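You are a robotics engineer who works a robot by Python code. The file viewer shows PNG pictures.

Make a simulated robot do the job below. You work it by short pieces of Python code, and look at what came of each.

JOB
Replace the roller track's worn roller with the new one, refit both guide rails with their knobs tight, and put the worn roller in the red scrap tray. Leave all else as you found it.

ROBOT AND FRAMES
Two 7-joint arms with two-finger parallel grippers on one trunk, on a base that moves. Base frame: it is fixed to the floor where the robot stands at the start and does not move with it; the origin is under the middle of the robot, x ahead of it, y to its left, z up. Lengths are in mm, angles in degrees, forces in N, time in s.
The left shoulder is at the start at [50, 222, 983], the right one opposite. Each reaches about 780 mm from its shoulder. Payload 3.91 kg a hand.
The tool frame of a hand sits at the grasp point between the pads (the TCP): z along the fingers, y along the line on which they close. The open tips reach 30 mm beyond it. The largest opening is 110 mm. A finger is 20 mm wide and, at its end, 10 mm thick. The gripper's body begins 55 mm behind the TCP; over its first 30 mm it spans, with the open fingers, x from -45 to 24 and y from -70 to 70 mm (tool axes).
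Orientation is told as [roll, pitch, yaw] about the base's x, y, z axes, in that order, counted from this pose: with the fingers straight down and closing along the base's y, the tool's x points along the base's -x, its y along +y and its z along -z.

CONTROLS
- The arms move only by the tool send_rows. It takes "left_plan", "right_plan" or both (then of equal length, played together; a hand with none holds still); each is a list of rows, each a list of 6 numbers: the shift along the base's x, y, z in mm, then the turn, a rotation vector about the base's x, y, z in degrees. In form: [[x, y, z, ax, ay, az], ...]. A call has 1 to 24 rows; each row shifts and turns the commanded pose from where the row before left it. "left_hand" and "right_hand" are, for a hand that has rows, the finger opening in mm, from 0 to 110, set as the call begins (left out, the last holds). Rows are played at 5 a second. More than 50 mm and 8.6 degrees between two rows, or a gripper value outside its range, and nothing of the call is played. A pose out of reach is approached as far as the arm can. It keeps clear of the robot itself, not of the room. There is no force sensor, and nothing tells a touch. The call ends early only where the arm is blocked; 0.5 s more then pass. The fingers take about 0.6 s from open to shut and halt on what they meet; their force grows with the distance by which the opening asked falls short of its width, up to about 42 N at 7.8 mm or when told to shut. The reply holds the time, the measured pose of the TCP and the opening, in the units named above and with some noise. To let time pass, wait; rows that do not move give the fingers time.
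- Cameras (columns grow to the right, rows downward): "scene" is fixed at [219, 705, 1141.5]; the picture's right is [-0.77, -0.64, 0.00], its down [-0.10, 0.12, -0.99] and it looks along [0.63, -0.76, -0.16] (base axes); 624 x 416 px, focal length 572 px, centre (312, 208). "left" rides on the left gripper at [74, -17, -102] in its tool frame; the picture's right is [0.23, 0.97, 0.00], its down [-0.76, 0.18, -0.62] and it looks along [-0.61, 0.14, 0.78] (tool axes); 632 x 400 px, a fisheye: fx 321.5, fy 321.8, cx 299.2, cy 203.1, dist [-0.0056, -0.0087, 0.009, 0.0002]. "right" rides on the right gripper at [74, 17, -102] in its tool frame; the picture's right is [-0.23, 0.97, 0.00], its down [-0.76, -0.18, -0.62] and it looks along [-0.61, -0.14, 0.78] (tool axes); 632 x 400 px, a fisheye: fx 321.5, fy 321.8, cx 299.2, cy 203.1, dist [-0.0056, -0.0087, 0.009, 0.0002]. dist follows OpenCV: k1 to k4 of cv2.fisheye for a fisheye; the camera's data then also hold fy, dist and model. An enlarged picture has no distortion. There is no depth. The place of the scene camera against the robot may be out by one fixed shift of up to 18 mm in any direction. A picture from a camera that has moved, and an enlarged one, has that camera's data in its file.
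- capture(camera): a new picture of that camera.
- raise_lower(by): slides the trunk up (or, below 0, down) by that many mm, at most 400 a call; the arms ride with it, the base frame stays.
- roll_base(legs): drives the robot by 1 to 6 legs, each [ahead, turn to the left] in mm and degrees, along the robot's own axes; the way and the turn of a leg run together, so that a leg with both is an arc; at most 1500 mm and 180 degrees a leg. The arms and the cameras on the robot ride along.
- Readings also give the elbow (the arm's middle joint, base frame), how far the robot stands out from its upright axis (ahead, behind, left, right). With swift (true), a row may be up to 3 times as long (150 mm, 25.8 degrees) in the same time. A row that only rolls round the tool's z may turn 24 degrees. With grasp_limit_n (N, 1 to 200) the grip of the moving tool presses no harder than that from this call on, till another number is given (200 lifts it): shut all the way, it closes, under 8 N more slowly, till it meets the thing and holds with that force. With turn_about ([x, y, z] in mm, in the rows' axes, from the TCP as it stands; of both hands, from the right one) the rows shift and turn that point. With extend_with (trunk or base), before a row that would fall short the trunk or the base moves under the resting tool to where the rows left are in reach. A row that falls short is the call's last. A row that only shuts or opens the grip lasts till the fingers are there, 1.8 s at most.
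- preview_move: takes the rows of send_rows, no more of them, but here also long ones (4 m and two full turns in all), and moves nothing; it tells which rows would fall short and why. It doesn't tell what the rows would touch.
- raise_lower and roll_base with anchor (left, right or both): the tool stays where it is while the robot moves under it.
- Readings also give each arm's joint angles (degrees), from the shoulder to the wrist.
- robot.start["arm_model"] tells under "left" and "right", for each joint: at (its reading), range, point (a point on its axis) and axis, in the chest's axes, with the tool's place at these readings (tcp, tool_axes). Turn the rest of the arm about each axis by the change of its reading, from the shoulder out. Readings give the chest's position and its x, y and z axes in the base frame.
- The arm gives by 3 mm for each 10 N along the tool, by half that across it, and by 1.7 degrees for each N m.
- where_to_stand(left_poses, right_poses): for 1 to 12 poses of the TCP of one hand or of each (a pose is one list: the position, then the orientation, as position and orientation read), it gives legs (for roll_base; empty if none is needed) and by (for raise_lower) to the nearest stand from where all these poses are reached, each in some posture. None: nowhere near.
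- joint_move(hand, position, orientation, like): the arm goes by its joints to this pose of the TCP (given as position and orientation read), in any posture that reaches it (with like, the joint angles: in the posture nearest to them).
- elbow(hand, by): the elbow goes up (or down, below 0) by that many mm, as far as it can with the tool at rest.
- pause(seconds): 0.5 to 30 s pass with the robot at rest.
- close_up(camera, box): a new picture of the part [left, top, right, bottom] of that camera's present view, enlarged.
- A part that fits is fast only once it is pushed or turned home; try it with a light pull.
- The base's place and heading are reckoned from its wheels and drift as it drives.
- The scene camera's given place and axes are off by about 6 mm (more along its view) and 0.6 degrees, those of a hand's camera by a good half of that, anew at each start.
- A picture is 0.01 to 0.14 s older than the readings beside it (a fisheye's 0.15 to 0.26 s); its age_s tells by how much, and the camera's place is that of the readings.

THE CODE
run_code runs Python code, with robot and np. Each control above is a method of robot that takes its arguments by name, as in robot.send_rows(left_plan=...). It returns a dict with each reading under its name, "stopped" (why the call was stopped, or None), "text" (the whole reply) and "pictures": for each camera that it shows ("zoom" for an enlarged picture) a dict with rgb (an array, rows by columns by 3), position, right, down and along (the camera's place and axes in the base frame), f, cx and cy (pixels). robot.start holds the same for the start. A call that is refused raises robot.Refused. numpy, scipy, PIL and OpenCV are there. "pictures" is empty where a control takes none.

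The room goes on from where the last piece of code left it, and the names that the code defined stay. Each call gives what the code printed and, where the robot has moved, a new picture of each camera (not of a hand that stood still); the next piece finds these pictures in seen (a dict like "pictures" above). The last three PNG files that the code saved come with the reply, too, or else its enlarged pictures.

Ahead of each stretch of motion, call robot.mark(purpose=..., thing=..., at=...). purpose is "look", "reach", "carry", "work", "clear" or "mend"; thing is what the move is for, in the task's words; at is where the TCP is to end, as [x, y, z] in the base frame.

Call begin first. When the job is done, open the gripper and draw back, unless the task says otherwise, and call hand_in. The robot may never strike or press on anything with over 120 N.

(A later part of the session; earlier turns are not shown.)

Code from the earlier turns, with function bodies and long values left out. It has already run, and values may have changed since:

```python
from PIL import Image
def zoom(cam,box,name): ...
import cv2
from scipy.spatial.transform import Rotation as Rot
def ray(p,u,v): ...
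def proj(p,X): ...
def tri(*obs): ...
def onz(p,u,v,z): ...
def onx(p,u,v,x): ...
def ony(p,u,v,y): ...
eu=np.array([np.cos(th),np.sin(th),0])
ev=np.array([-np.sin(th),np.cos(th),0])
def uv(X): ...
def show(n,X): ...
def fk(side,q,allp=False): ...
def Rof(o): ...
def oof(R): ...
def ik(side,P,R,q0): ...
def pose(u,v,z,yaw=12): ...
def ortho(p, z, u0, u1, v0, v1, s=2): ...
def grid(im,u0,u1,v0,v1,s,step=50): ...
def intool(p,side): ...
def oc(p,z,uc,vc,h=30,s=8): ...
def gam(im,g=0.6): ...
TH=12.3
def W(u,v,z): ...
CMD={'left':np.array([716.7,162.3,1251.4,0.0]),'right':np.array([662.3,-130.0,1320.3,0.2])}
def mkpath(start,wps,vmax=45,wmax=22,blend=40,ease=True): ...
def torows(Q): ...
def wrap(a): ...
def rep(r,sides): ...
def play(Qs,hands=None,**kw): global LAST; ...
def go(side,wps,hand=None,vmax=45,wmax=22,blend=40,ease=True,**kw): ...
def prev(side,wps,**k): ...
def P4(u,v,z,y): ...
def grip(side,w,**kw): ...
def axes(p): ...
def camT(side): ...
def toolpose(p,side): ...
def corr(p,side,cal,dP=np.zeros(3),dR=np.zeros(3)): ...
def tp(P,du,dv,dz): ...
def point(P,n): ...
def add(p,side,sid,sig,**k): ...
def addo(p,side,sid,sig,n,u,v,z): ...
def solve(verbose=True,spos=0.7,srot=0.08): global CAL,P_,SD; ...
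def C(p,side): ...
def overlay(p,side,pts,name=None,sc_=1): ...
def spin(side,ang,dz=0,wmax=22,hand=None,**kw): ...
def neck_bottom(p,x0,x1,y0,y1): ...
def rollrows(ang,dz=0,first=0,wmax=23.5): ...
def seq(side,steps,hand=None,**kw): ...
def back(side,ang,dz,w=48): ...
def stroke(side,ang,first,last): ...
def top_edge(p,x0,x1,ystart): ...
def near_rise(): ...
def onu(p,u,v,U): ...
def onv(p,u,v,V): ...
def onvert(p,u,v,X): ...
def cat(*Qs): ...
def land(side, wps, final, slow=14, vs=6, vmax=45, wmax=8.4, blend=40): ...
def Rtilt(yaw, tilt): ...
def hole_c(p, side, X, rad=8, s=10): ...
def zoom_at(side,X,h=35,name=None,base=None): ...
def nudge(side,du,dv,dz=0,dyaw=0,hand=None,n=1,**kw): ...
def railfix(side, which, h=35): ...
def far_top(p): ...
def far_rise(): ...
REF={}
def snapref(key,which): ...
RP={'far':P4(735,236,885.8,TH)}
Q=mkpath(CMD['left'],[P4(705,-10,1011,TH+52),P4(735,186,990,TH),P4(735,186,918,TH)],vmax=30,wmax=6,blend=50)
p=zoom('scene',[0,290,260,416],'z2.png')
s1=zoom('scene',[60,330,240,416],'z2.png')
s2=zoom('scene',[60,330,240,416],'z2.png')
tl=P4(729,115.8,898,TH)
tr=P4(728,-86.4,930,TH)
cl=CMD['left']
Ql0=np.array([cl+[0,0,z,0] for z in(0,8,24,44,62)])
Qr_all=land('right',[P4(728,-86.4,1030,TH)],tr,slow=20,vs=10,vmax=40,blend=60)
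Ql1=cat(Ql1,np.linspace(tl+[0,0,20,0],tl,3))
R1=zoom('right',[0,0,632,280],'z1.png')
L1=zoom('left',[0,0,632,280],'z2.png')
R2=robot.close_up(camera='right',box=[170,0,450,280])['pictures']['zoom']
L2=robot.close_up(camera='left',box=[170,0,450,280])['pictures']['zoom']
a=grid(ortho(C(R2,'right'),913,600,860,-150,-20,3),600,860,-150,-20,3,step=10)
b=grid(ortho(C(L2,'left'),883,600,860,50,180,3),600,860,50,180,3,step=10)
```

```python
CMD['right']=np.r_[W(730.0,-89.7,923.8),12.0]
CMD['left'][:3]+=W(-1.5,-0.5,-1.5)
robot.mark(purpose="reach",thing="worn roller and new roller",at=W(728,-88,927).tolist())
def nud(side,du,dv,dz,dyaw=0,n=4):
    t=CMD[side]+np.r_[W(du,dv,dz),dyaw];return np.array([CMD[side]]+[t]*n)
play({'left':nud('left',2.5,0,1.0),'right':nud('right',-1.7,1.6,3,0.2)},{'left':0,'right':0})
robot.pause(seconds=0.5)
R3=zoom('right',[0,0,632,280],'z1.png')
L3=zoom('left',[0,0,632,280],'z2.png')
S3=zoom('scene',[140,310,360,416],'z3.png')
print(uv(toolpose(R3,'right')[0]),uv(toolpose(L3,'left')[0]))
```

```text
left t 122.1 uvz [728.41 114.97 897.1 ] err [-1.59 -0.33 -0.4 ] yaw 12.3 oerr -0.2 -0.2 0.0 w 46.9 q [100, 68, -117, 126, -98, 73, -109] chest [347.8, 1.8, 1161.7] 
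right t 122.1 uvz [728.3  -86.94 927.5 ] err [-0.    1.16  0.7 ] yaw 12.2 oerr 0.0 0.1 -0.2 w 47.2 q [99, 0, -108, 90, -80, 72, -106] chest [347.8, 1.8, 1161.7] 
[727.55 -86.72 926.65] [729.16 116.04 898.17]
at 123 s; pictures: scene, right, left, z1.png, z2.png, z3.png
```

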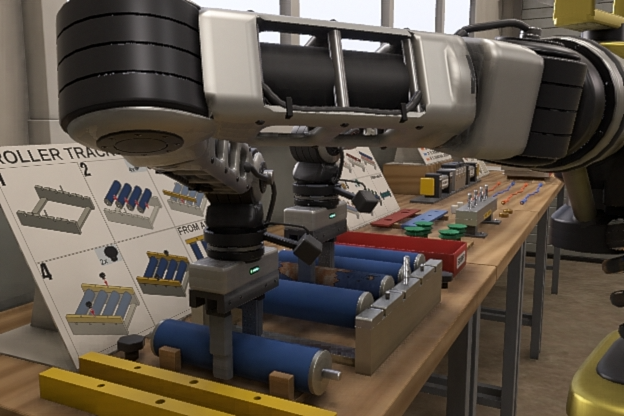

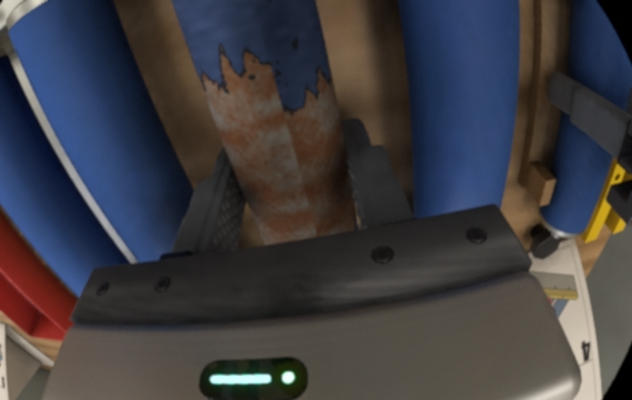

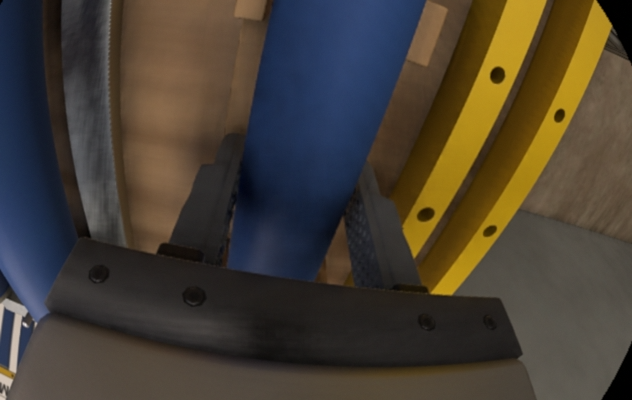

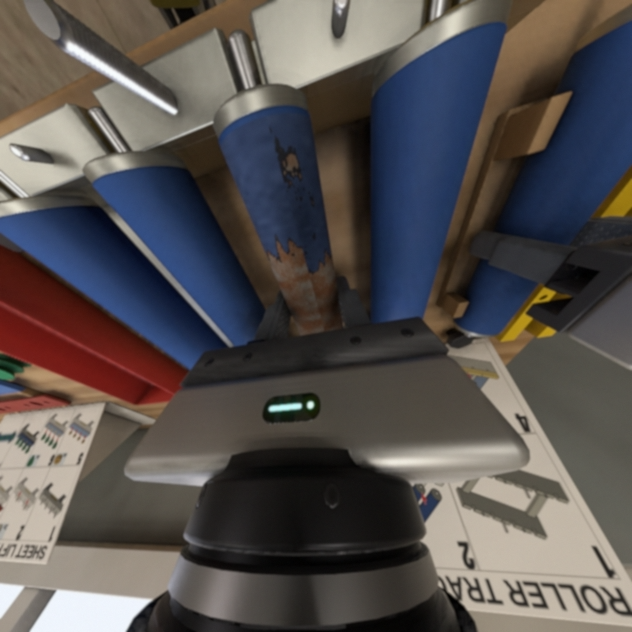

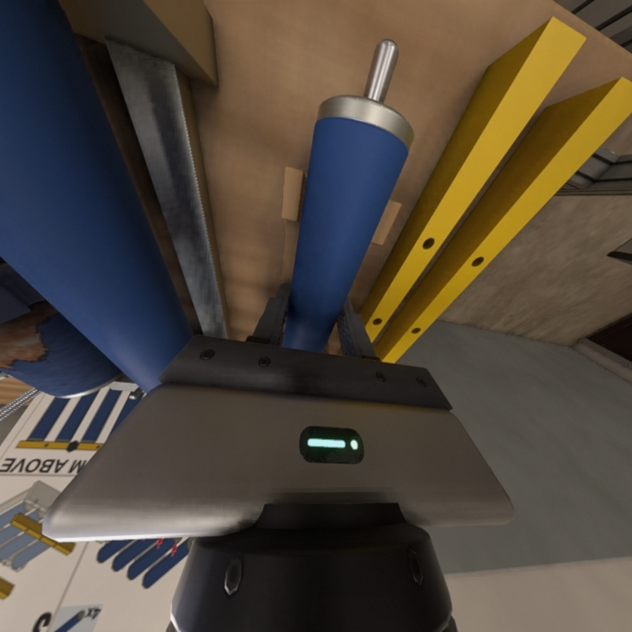

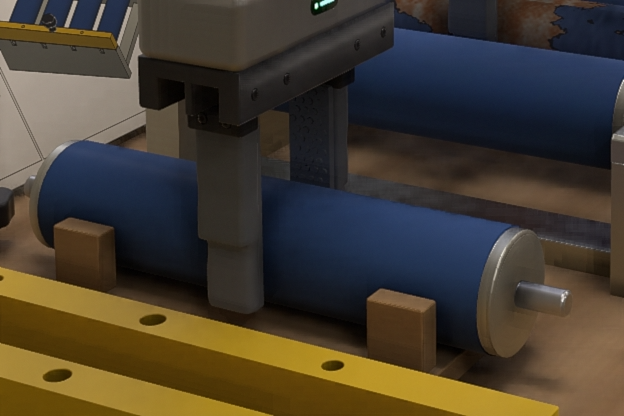

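```python
WN=zoom('scene',[360,255,435,305],'z1.png')
robot.mark(purpose="carry",thing="worn roller",at=W(762,-486,968).tolist())
cl=CMD['left'];cr=CMD['right']
Qr0=np.array([cr+[0,0,z,0] for z in(0,3,9,19,33)])
Qr1=mkpath(Qr0[-1],[cr+[0,0,95,0],P4(750,-380,1020,TH),P4(762,-486,1000,TH)],vmax=32,blend=30)
Qr=cat(Qr0,Qr1)
Ql0=np.array([cl+[0,0,z,0] for z in(0,3,9,19,34,55,80,100,112)])
Ql1=mkpath(Ql0[-1],[cl+[0,0,122,0],P4(729.5,-87,1015,TH),P4(729.5,-87,972,TH)],vmax=28,blend=25)
Ql=cat(Ql0,Ql1)
n=max(len(Qr),len(Ql))
for i in range(n):
    a=uv(Ql[min(i,len(Ql)-1)][:3]);b=uv(Qr[min(i,len(Qr)-1)][:3]);print(i,a.round(0),b.round(0))
Qr_=np.vstack([Qr]+[Qr[-1]]*(n-len(Qr)));Ql_=np.vstack([Ql]+[Ql[-1]]*(n-len(Ql)))
print(robot.preview_move(left_plan=torows(Ql_),right_plan=torows(Qr_))['text'])
```

```text
0 [730. 115. 898.] [728. -88. 927.]
1 [730. 115. 900.] [728. -88. 930.]
2 [730. 115. 906.] [728. -88. 936.]
3 [730. 115. 916.] [728. -88. 946.]
4 [730. 115. 932.] [728. -88. 960.]
5 [730. 115. 952.] [728. -88. 975.]
6 [730. 115. 978.] [ 728.  -90. 1006.]
7 [730. 115. 998.] [ 730. -115. 1021.]
8 [ 730.  115. 1010.] [ 733. -146. 1021.]
9 [ 730.  109. 1018.] [ 735. -176. 1021.]
10 [ 730.   84. 1019.] [ 737. -207. 1021.]
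11 [ 730.   58. 1018.] [ 739. -238. 1021.]
12 [ 730.   33. 1018.] [ 742. -269. 1021.]
13 [ 730.    8. 1017.] [ 744. -300. 1020.]
14 [ 730.  -18. 1017.] [ 746. -331. 1020.]
15 [ 730.  -43. 1016.] [ 749. -362. 1020.]
16 [ 730.  -68. 1015.] [ 751. -392. 1017.]
17 [ 730.  -86. 1000.] [ 755. -423. 1012.]
18 [730. -87. 981.] [ 758. -453. 1006.]
19 [730. -87. 972.] [ 761. -475. 1002.]
20 [730. -87. 972.] [ 762. -486. 1000.]
every row is in reach
at 123 s; pictures: scene, z1.png
```

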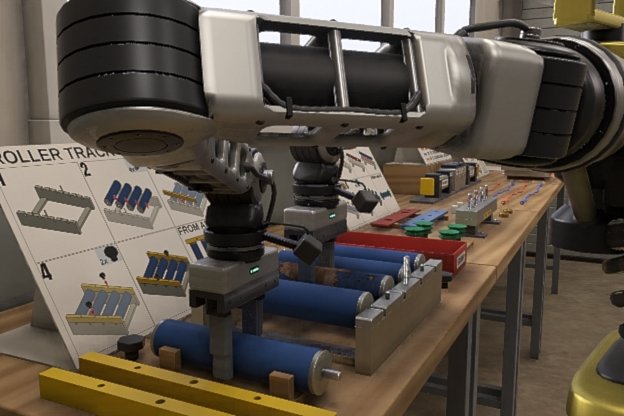

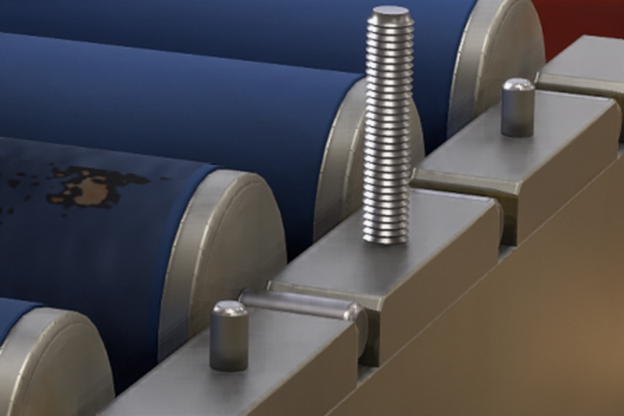

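```python
Qr0=np.array([cr+[0,0,z,0] for z in(0,3,9,19,33,50,66,76)])
Ql0=np.array([cl+[0,0,z,0] for z in(0,3,10,22,40,62,82,94)])
play({'left':Ql0,'right':Qr0})
a=zoom('scene',[120,200,460,416],'z1.png')
L4=zoom('left',[0,0,632,280],'z2.png')
```

```text
left t 124.6 uvz [729.96 115.96 992.8 ] err [-0.04  0.66  1.3 ] yaw 12.3 oerr -0.2 -0.2 0.0 w 46.9 q [113, 70, -111, 128, -84, 86, -112] chest [349.6, 1.2, 1162.5] 
right t 124.6 uvz [ 729.73  -88.79 1004.9 ] err [ 1.43 -0.69  2.1 ] yaw 12.2 oerr 0.0 0.2 -0.2 w 47.2 q [106, 2, -102, 90, -73, 79, -108] chest [349.6, 1.2, 1162.5]
at 125 s; pictures: scene, right, left, z1.png, z2.png
```

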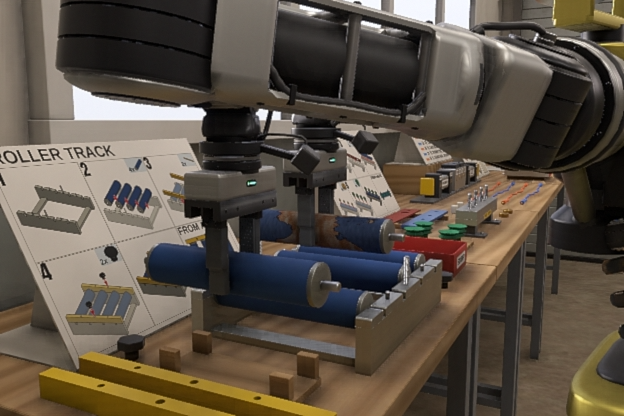

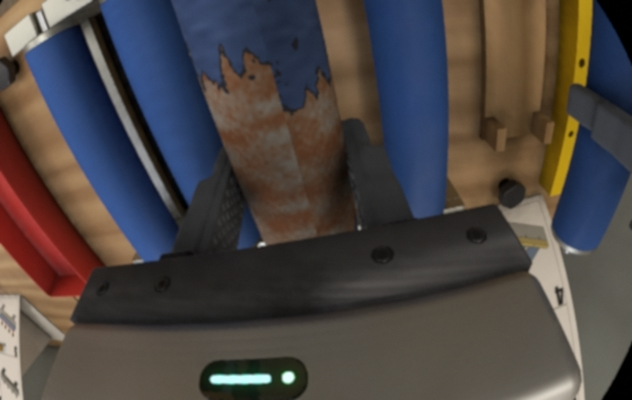

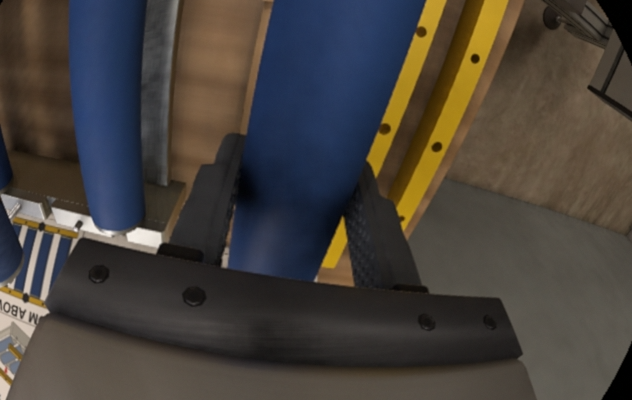

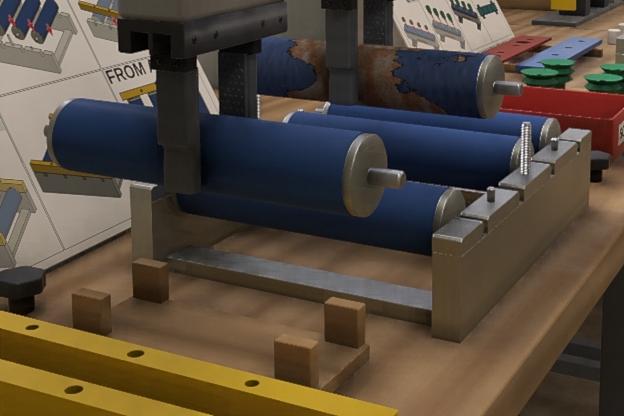

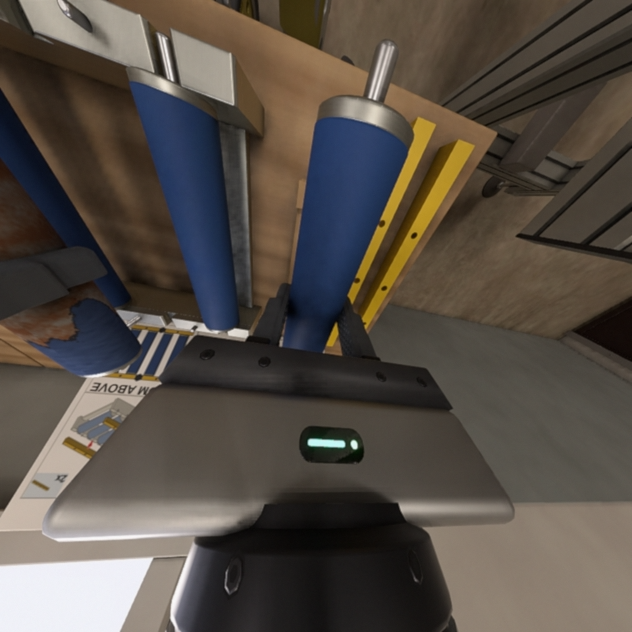

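```python
robot.mark(purpose="carry",thing="new roller",at=W(728.5,-87,968).tolist())
Qr=mkpath(CMD['right'],[P4(750,-350,1005,TH),P4(762,-486,985,TH)],vmax=32,blend=40)
Ql=mkpath(CMD['left'],[P4(728.5,-87,996,TH),P4(728.5,-87,968,TH)],vmax=22,blend=18)
Ql=np.vstack([Ql[:1],Ql])
print(len(Ql),len(Qr))
play({'left':Ql,'right':Qr})
robot.pause(seconds=0.5)
L5=zoom('left',[0,0,632,280],'z2.png')
S5=zoom('scene',[345,235,435,310],'z1.png')
S6=zoom('scene',[215,215,305,285],'z3.png')
print(uv(toolpose(L5,'left')[0]))
```

```text
14 15
left t 128.0 uvz [729.42 -86.47 967.5 ] err [ 0.92  0.53 -0.5 ] yaw 12.3 oerr -0.1 -0.2 0.0 w 46.9 q [104, 28, -106, 111, -82, 77, -87] chest [349.0, 1.7, 1161.7] 
right t 128.0 uvz [ 762.28 -486.86  987.1 ] err [ 0.28 -0.86  2.1 ] yaw 12.3 oerr 0.1 0.2 -0.3 w 47.2 q [105, 52, -110, 85, -80, 83, -161] chest [349.0, 1.7, 1161.7] 
[730.75 -86.47 968.52]
at 129 s; pictures: scene, right, left, z2.png, z1.png, z3.png
```

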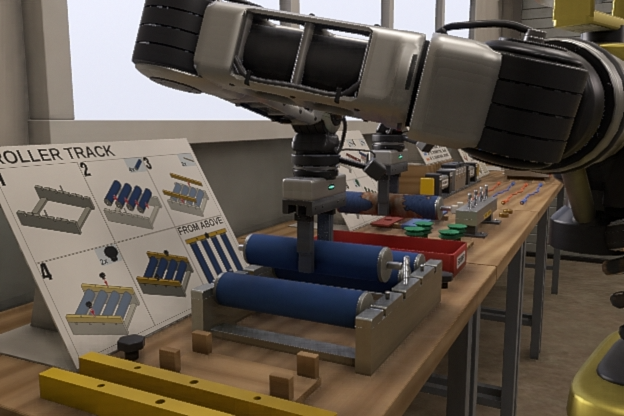

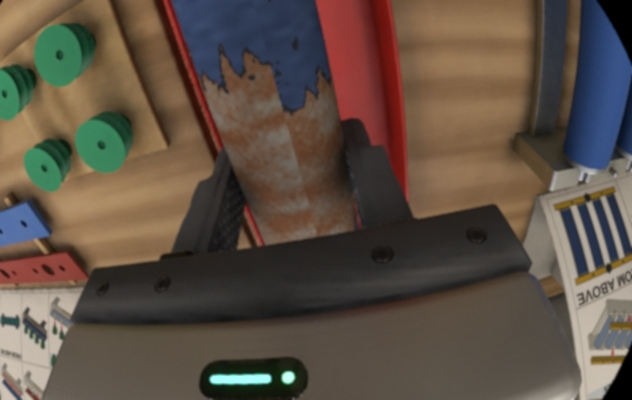

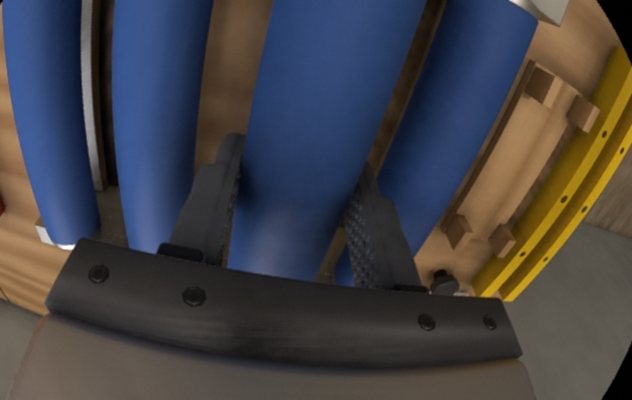

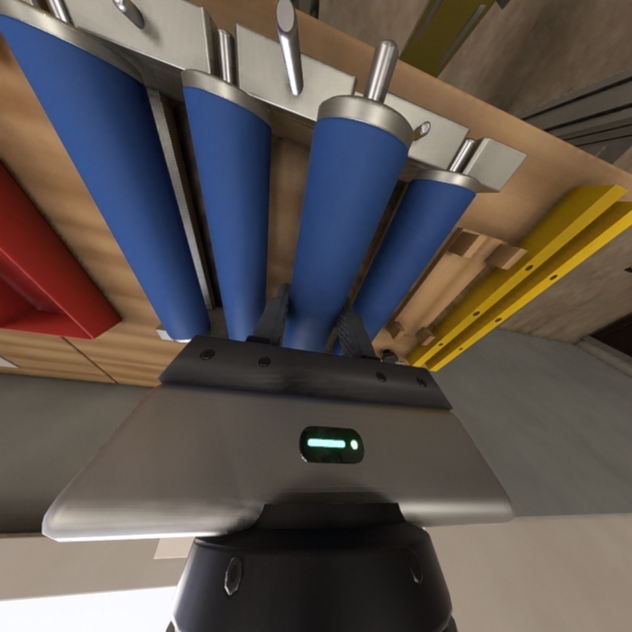

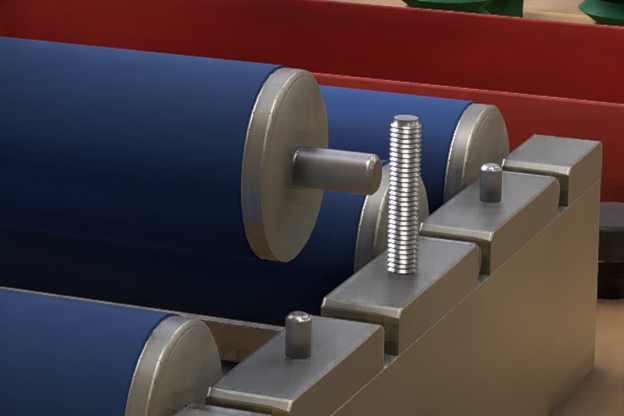

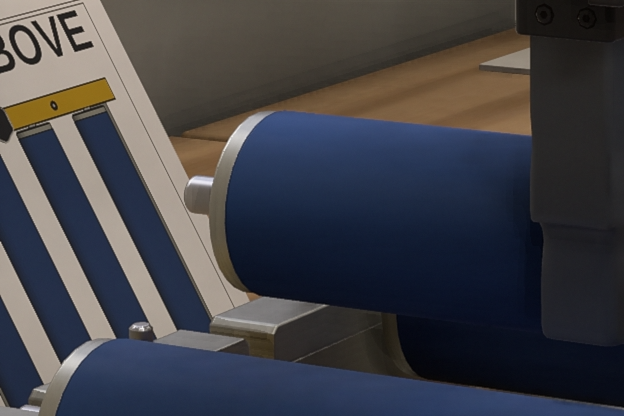

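```python
q5=C(L5,'left');s5=C(S5,'scene');s6=C(S6,'scene')
print('near tip',*[uv(x) if i==0 else x for i,x in enumerate(tri((s5,375,174),(q5,387,47)))])
print('slot walls outer face',uv(onu(s5,384,327,596.1)),uv(onu(s5,399,313,596.1)),'bottom',uv(onu(s5,385,366,596.1)),uv(onu(s5,399,350,596.1)))
for V in(-86,-87,-88):print(V,'near tip',uv(onv(s5,375,174,V)),'root',uv(onv(s5,299,167,V)),'far tip',uv(onv(s6,190,194,V)))
wn=C(WN,'scene');print('worn pin tip',uv(onv(wn,359,329,-86.6)))
print('stud base',uv(onz(s5,402,270,920.1)),'pins',uv(onz(s5,298,355,920.1)),uv(onz(s5,490,199,920.1)))
a=oc(q5,953,608,-87,h=50,s=6);b=oc(q5,920.1,608,-87,h=50,s=6)
Image.fromarray(np.hstack([a,b])).save('z1.png')
L6=robot.close_up(camera='left',box=[170,0,450,280])['pictures']['zoom']
Image.fromarray(gam(grid(ortho(C(L6,'left'),953,640,800,-130,-45,5),640,800,-130,-45,5,step=10),.7)).save('z2.png')
```

```text
near tip [601.07 -87.05 954.88] [0.2, 0.2]
slot walls outer face [596.1  -81.86 918.58] [596.1  -93.58 918.89] bottom [596.1  -83.37 908.33] [596.1  -94.3  909.26]
-86 near tip [600.57 -86.   955.23] root [619.96 -86.   954.75] far tip [861.75 -86.   954.74]
-87 near tip [600.9  -87.   954.96] root [620.31 -87.   954.48] far tip [862.44 -87.   954.47]
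-88 near tip [601.22 -88.   954.7 ] root [620.66 -88.   954.21] far tip [863.12 -88.   954.2 ]
worn pin tip [597.34 -86.6  916.28]
stud base [ 605.75 -126.03  920.1 ] pins [605.7  -47.05 920.1 ] [ 605.53 -204.47  920.1 ]
at 129 s; pictures: z1.png, z2.png
```

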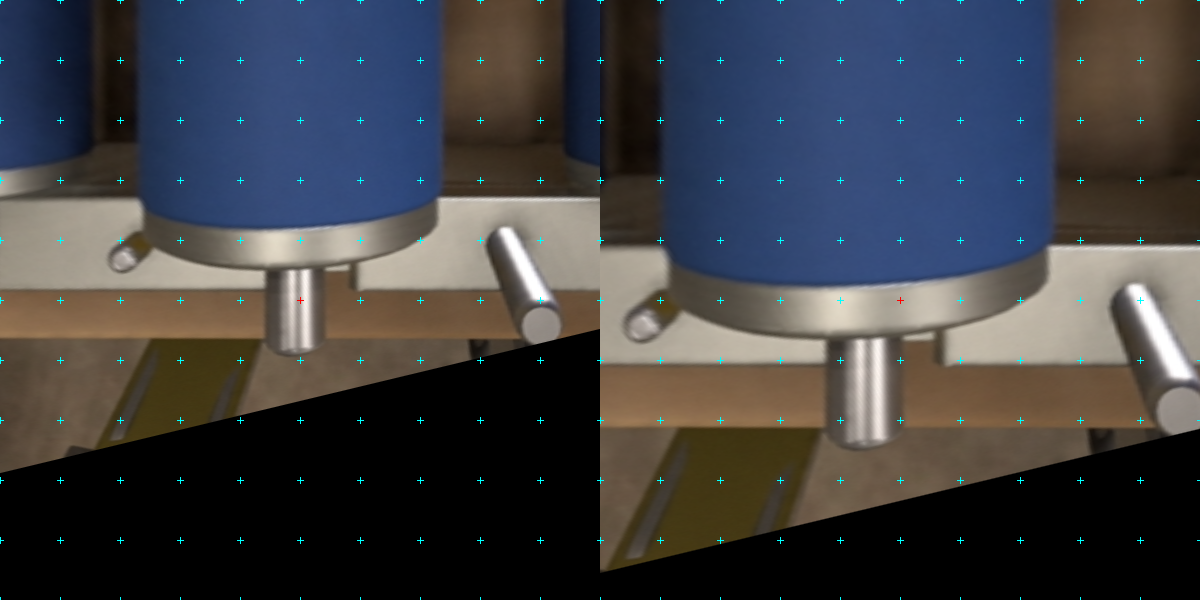

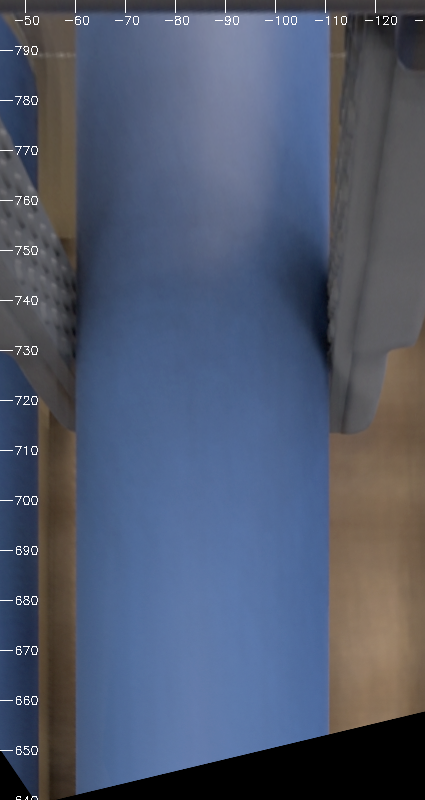

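```python
robot.mark(purpose="carry",thing="new roller",at=(CMD['left'][:3]+W(-3.3,0,-41.6)).tolist())
nudge('left',-3.2,-0.2,-7.5,n=2)
robot.pause(seconds=0.5)
S7=zoom('scene',[345,235,435,310],'z1.png');S8=zoom('scene',[215,215,305,285],'z3.png')
L7=zoom('left',[0,0,632,280],'z2.png')
def tm(pa,pb,box):
    x0,y0,x1,y1=box;t=pa['rgb'][y0:y1,x0:x1];m=cv2.matchTemplate(pb['rgb'],t,cv2.TM_CCOEFF_NORMED);_,s,_,(x,y)=cv2.minMaxLoc(m)
    def sub(a,b,c):return .5*(a-c)/(a-2*b+c)
    try:dx=sub(m[y,x-1],m[y,x],m[y,x+1]);dy=sub(m[y-1,x],m[y,x],m[y+1,x])
    except IndexError:dx=dy=0
    return np.array([x+dx-x0,y+dy-y0]),s
d,s=tm(S5,S7,(245,110,320,230));print(d,s,'near tip',uv(onv(C(S7,'scene'),375+d[0],174+d[1],-86.6)))
d,s=tm(S6,S8,(205,140,260,230));print(d,s,'far tip',uv(onv(C(S8,'scene'),190+d[0],194+d[1],-86.6)))
q7=C(L7,'left');Image.fromarray(np.hstack([oc(q7,947,608,-87,h=50,s=6),oc(q7,920.1,608,-87,h=50,s=6)])).save('z2.png')
```

```text
left t 129.3 uvz [727.24 -86.61 960.2 ] err [ 1.94  0.59 -0.3 ] yaw 12.3 oerr -0.1 -0.2 0.0 w 46.9 q [103, 28, -107, 111, -83, 76, -86] chest [349.0, 1.7, 1161.7] 
[10.13 33.  ] 0.9765802025794983 near tip [598.03 -86.6  947.16]
[ 9.76 30.54] 0.9868162870407104 far tip [859.3  -86.6  946.71]
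at 130 s; pictures: scene, left, z1.png, z3.png, z2.png
```

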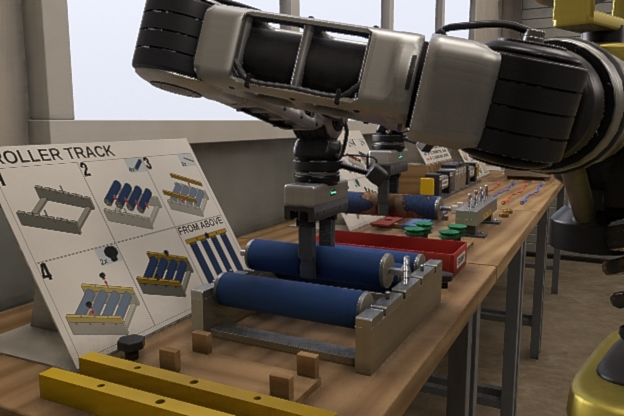

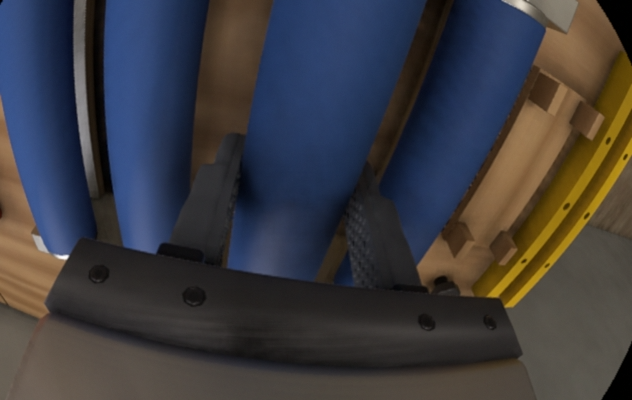

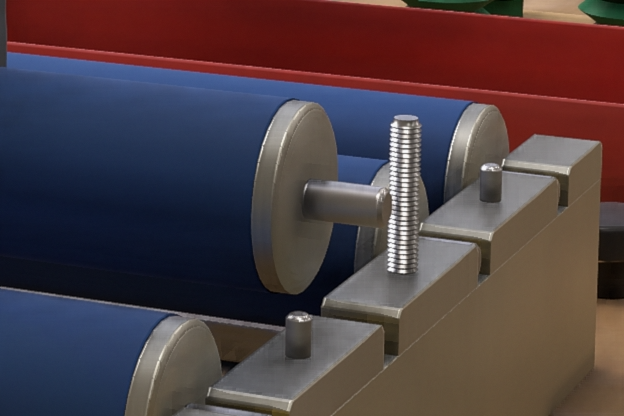

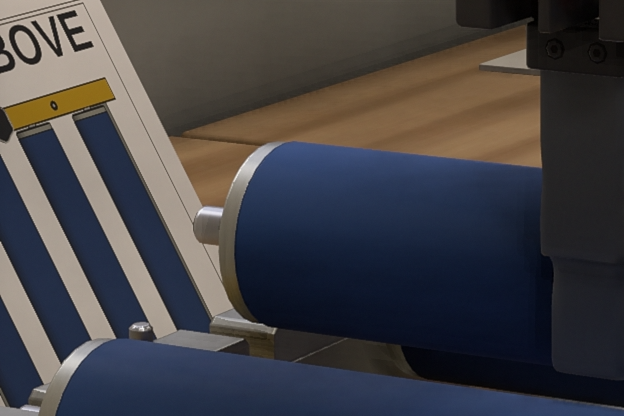

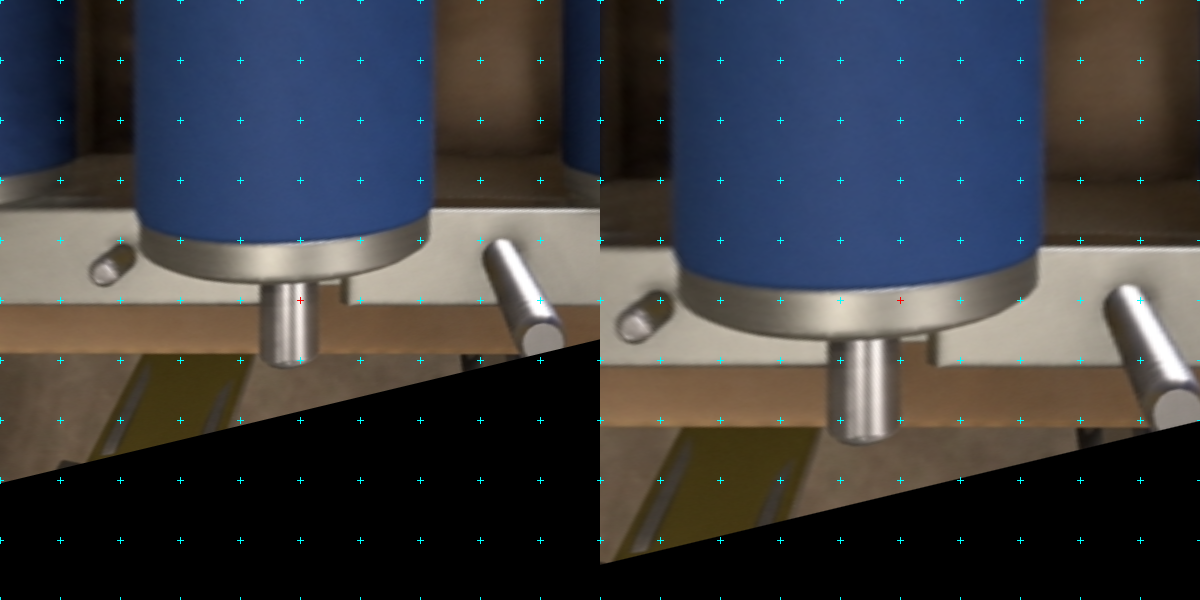

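```python
seq('left',[np.r_[W(-0.4,0.3,-4),0],[0,0,-7,0],[0,0,-6,0],[0,0,-4,0],[0,0,-3,0],[0,0,-2,0],[0,0,0,0]])
robot.pause(seconds=0.5)
S9=zoom('scene',[345,235,435,310],'z1.png');S10=zoom('scene',[215,225,305,295],'z3.png')
L8=zoom('left',[0,0,632,280],'z2.png');q8=C(L8,'left')
Image.fromarray(oc(q8,920.1,608,-87,h=50,s=7)).save('z2.png')
```

```text
left t 131.3 uvz [725.52 -87.47 934.4 ] err [ 0.62 -0.57 -0.1 ] yaw 12.3 oerr -0.1 -0.2 0.0 w 46.9 q [100, 27, -108, 111, -86, 74, -86] chest [349.0, 1.6, 1161.7]
at 132 s; pictures: scene, left, z1.png, z3.png, z2.png
```

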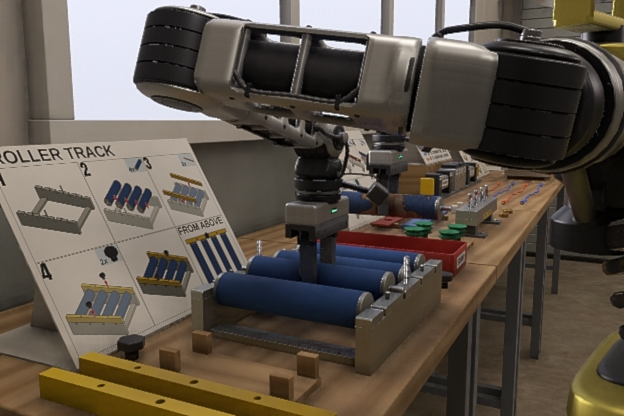

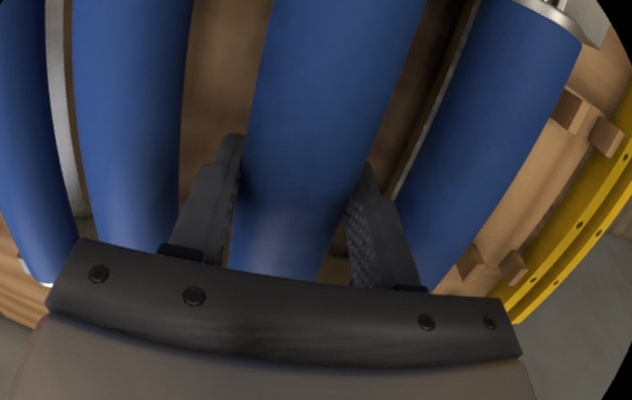

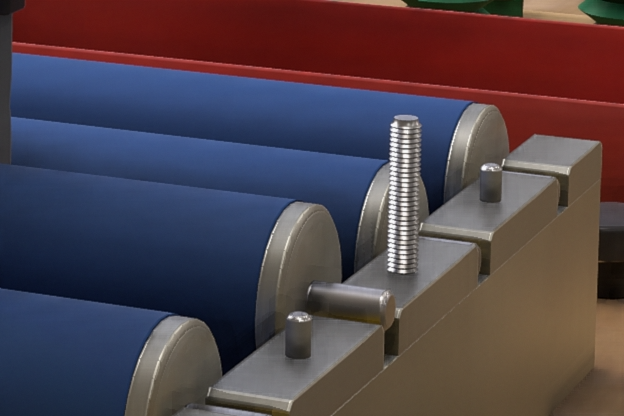

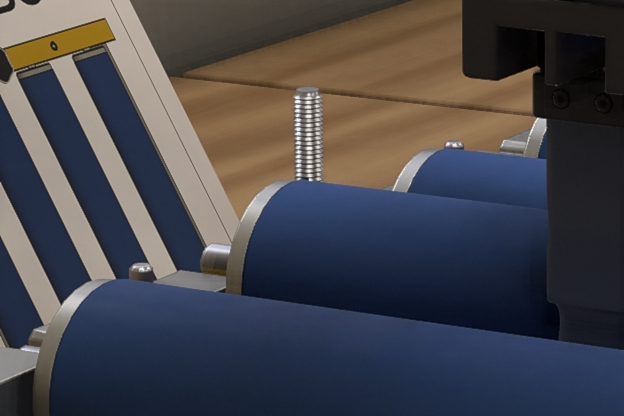

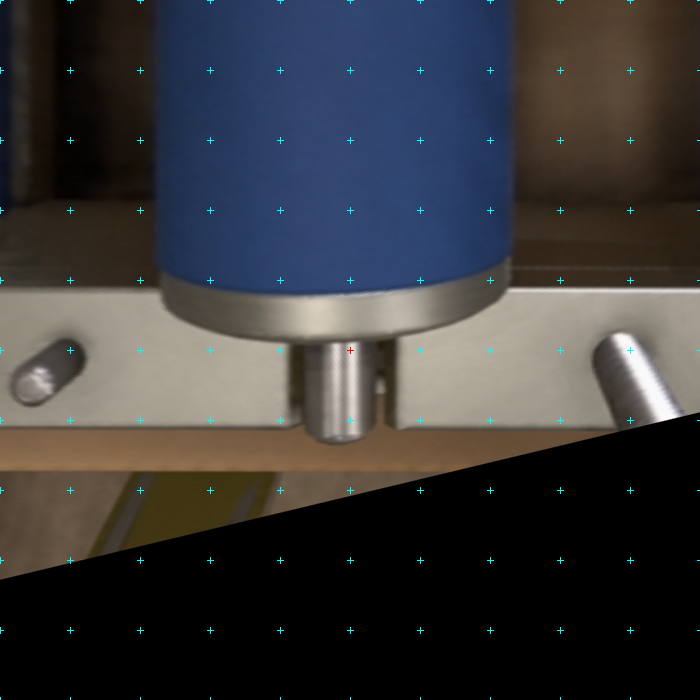

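```python
seq('left',[[0,0,-3,0],[0,0,-3,0],[0,0,-2,0],[0,0,-0.7,0],[0,0,0,0]])
WN2=zoom('scene',[360,255,435,305],'z1.png')
Image.fromarray(np.vstack([WN['rgb'],WN2['rgb']])).save('z1.png')
S10=zoom('scene',[215,225,305,295],'z3.png')
```

```text
left t 133.0 uvz [726.78 -86.41 927.1 ] err [1.88 0.49 1.3 ] yaw 12.3 oerr -0.1 -0.2 0.0 w 46.9 q [100, 27, -109, 111, -87, 73, -86] chest [348.8, 1.6, 1161.8]
at 133 s; pictures: scene, left, z1.png, z3.png
```

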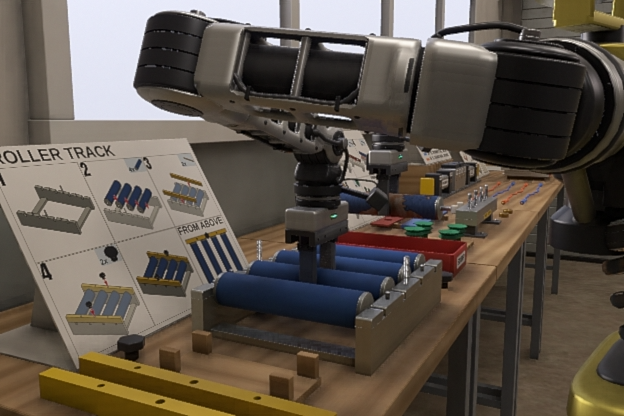

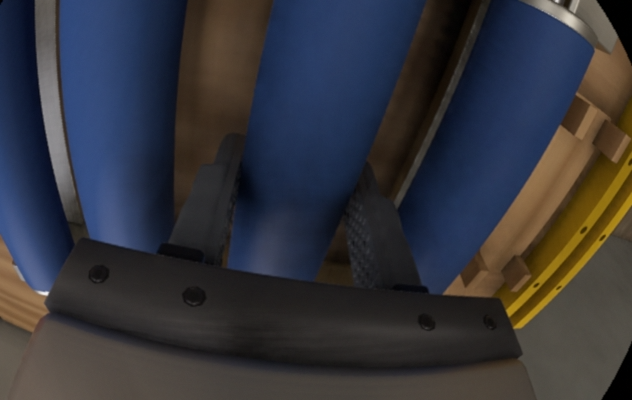

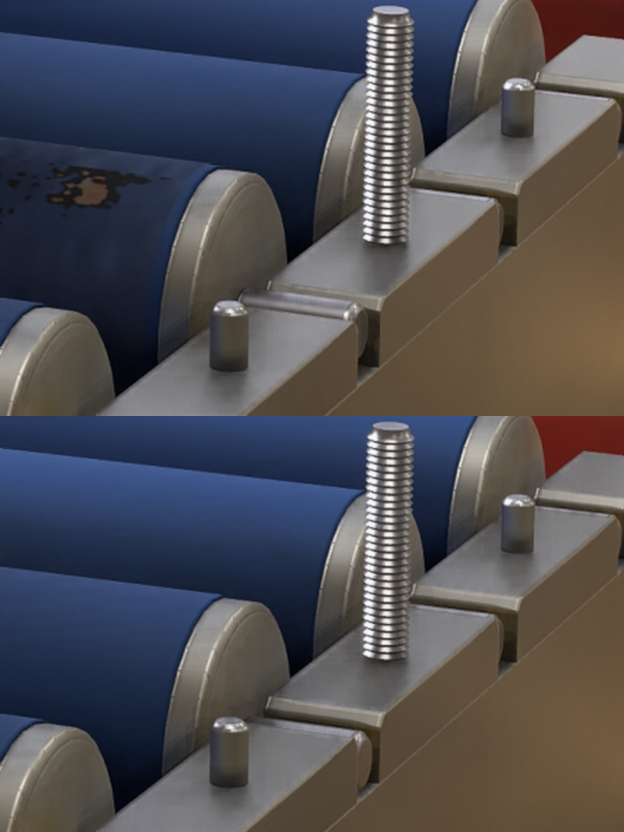

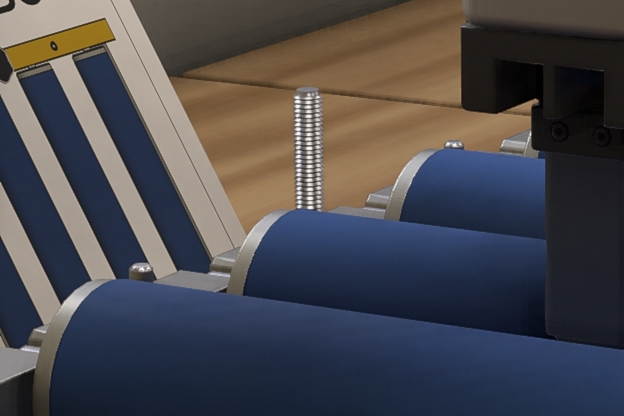

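```python
robot.mark(purpose="clear",thing="new roller",at=(CMD['left'][:3]+[0,0,45]).tolist())
seq('left',[[0,0,0,0],[0,0,6,0],[0,0,16,0],[0,0,24,0]],hand=62)
WN3=zoom('scene',[345,235,435,310],'z1.png')
tgt=P4(734.3,184.8,884.0,TH)
robot.mark(purpose="reach",thing="near guide rail",at=tgt[:3].tolist())
c=CMD['left']
Q=land('left',[c+W(0,0,22).tolist().__add__([0]),P4(734.3,184.8,985,TH)],tgt,slow=24,vs=12,vmax=42,blend=35)
play({'left':Q},{'left':32})
robot.pause(seconds=0.5)
b2=zoom('left',[230,130,370,270],'z2.png')
Image.fromarray(gam(np.hstack([b['rgb'] if isinstance(b,dict) else REF['near_seat']['mid']['rgb'],b2['rgb']]),.7)).save('z2.png')
s2_=zoom('scene',[60,330,240,416],'z3.png')
```

```text
left t 134.4 uvz [725.73 -87.   970.8 ] err [ 0.83 -0.1  -1.  ] yaw 12.3 oerr -0.1 -0.2 -0.5 w 61.8 q [104, 28, -106, 112, -82, 77, -87] chest [348.7, 0.8, 1162.8] 
left t 137.2 uvz [735.57 186.28 885.8 ] err [1.27 1.48 1.8 ] yaw 12.3 oerr 0.0 -0.2 0.0 w 31.7 q [97, 80, -117, 123, -100, 73, -124] chest [349.3, 1.6, 1164.4]
at 138 s; pictures: scene, left, z1.png, z2.png, z3.png
```

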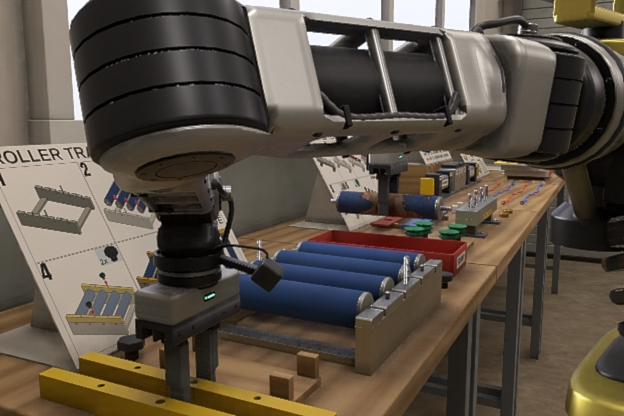

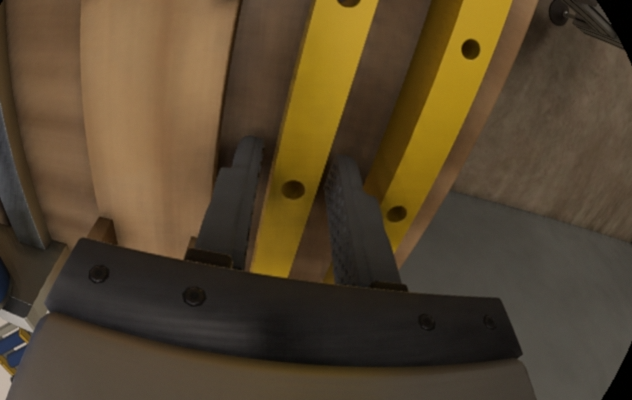

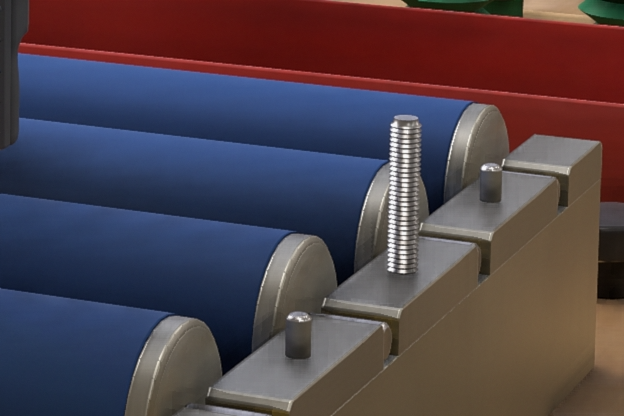

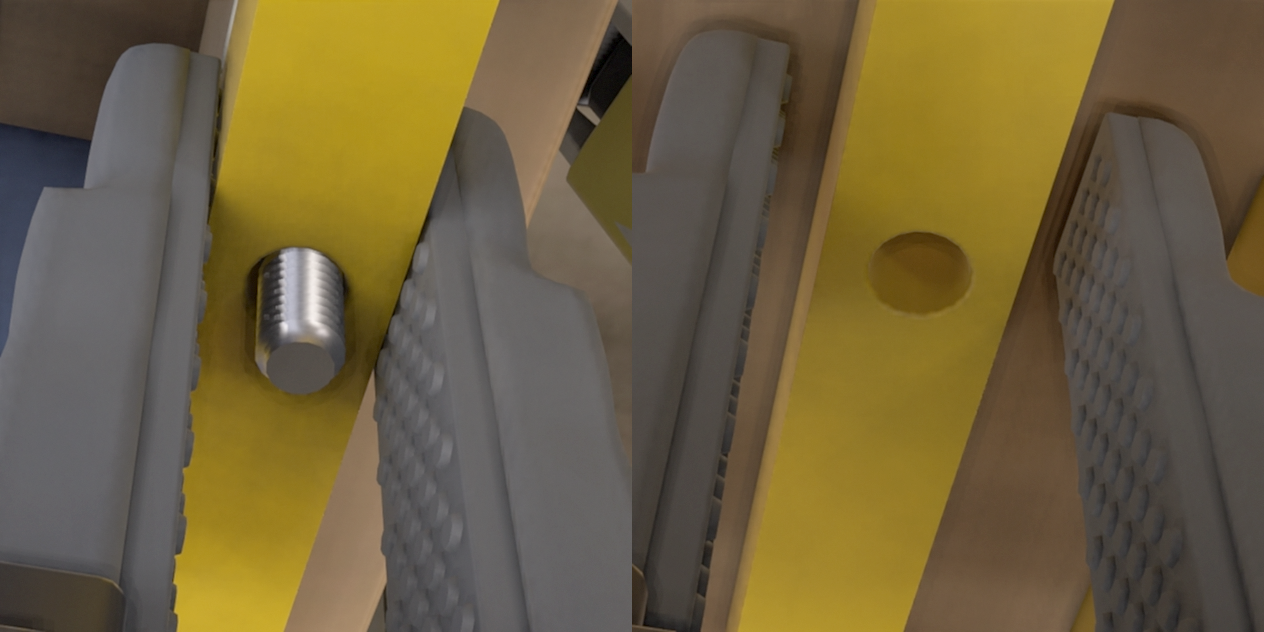

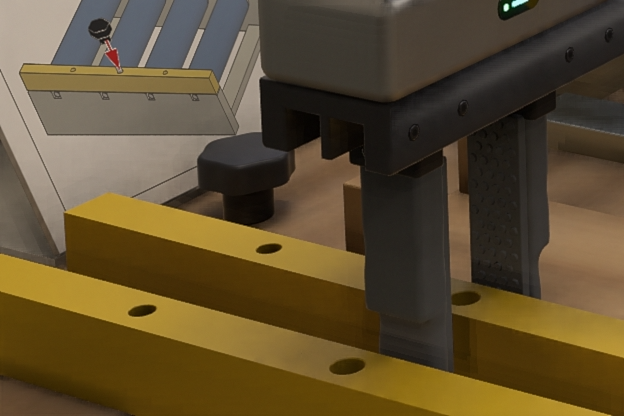

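```python
seq('left',[np.r_[W(-0.5,-0.9,-1.3),0],np.zeros(4),np.zeros(4),np.zeros(4)],hand=0)
robot.pause(seconds=0.5)
def toolcam(p,side='left'):
    # the picture's camera in a frame whose u,v,z are the tool's -x, +y, -z, origin at the TCP
    t,Mc=camT(side);cal=CAL[side];M=Rot.from_rotvec(np.radians(cal[3:])).as_matrix()@Mc
    B=np.stack([-eu,ev,[0,0,-1.]],1);q=dict(p);M=B@M
    q.update(position=B@(t+cal[:3]),right=M[:,0],down=M[:,1],along=M[:,2]);return q
from scipy.ndimage import map_coordinates as mc
from scipy.optimize import minimize
def circ(q,c,radii,rad=9,s=10,search=4):
    im=ortho(q,c[2],c[0]-rad,c[0]+rad,c[1]-rad,c[1]+rad,s).astype('f4')
    g=cv2.GaussianBlur(im[...,0]+im[...,1]-1.5*im[...,2],(0,0),1.5);n=g.shape[0]
    gy,gx=np.gradient(g);a=np.linspace(0,2*np.pi,48,endpoint=False)
    def score(x):
        yy=x[1]+x[2]*np.sin(a);xx=x[0]+x[2]*np.cos(a)
        v=mc(gx,[yy,xx],order=1,mode='nearest')*np.cos(a)+mc(gy,[yy,xx],order=1,mode='nearest')*np.sin(a)
        return -np.mean(np.sign(v)*np.sqrt(np.abs(v)))
    g_=np.arange(n/2-search*s,n/2+search*s+1,3)
    x=minimize(score,min((score((x,y,r_*s)),x,y,r_*s) for x in g_ for y in g_ for r_ in radii)[1:],method='Nelder-Mead').x
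    return np.array([c[0]+rad-x[1]/s,c[1]+rad-x[0]/s,c[2]]),x[2]/s
def inhand(d,z=-7.):
    qm=toolcam(d['mid']);qu=toolcam(d['up'])
    m,r1=circ(qm,[0,0,z],(4.4,4.7,5.0));h,r2=circ(qu,[-78,0,z],(3.7,4.0,4.3))
    cam=uv(qm['position']);k=P_['b']/np.linalg.norm(m-h);m=cam+(m-cam)*k;h=cam+(h-cam)*k
    print('centre hole',m,'pin hole',h,'r',round(r1*k,2),round(r2*k,2),'yaw',round(np.degrees(np.arctan2(m[1]-h[1],m[0]-h[0])),2))
    return m,h
for k in('far_up','near_up'):print(k);inhand(REF[k])
d=snapref('near_pick','n');inhand(d)
Image.fromarray(gam(np.hstack([REF['near_up']['mid']['rgb'],d['mid']['rgb']]),.7)).save('z1.png')
Image.fromarray(gam(np.hstack([REF['near_seat']['up']['rgb'],REF['near_up']['up']['rgb']]),.7)).save('z2.png')
for k in('near_seat','near_up','far_seat','far_up'):print(k,uv(REF[k]['cmd'][:3]),uv(REF[k]['pos']),uv(toolpose(REF[k]['mid'],'left')[0]),REF[k]['ori'])
```

```text
left t 138.6 uvz [735.56 184.85 886.2 ] err [1.76 0.95 3.5 ] yaw 12.3 oerr 0.0 -0.2 0.0 w 18.9 q [97, 80, -117, 123, -100, 73, -124] chest [349.1, 1.4, 1164.5] 
far_up
centre hole [-0.21 -0.01 -8.62] pin hole [-78.57   0.11  -8.62] r 4.95 3.95 yaw -0.09
near_up
centre hole [ 0.1  -0.   -6.67] pin hole [-78.26  -0.42  -6.67] r 4.89 3.98 yaw 0.31
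centre hole [-0.07 -0.04 -8.06] pin hole [-78.42  -0.22  -8.06] r 4.98 3.96 yaw 0.13
near_seat [ 607.7 -125.   956. ] [ 607.73 -125.44  953.8 ] [ 607.86 -123.89  954.83] [0.0, -0.2, 101.9]
near_up [ 607.7 -125.  1011. ] [ 609.72 -124.75 1010.  ] [ 608.38 -123.58 1012.16] [0.0, -0.3, 101.9]
far_seat [ 851.6 -126.1  956. ] [ 849.39 -125.83  955.  ] [ 850.23 -124.53  956.15] [0.0, -0.2, 102.3]
far_up [ 851.6 -126.1 1011. ] [ 851.29 -124.61 1010.3 ] [ 851.64 -123.9  1011.61] [0.0, -0.2, 102.3]
at 139 s; pictures: scene, left, z1.png, z2.png
```

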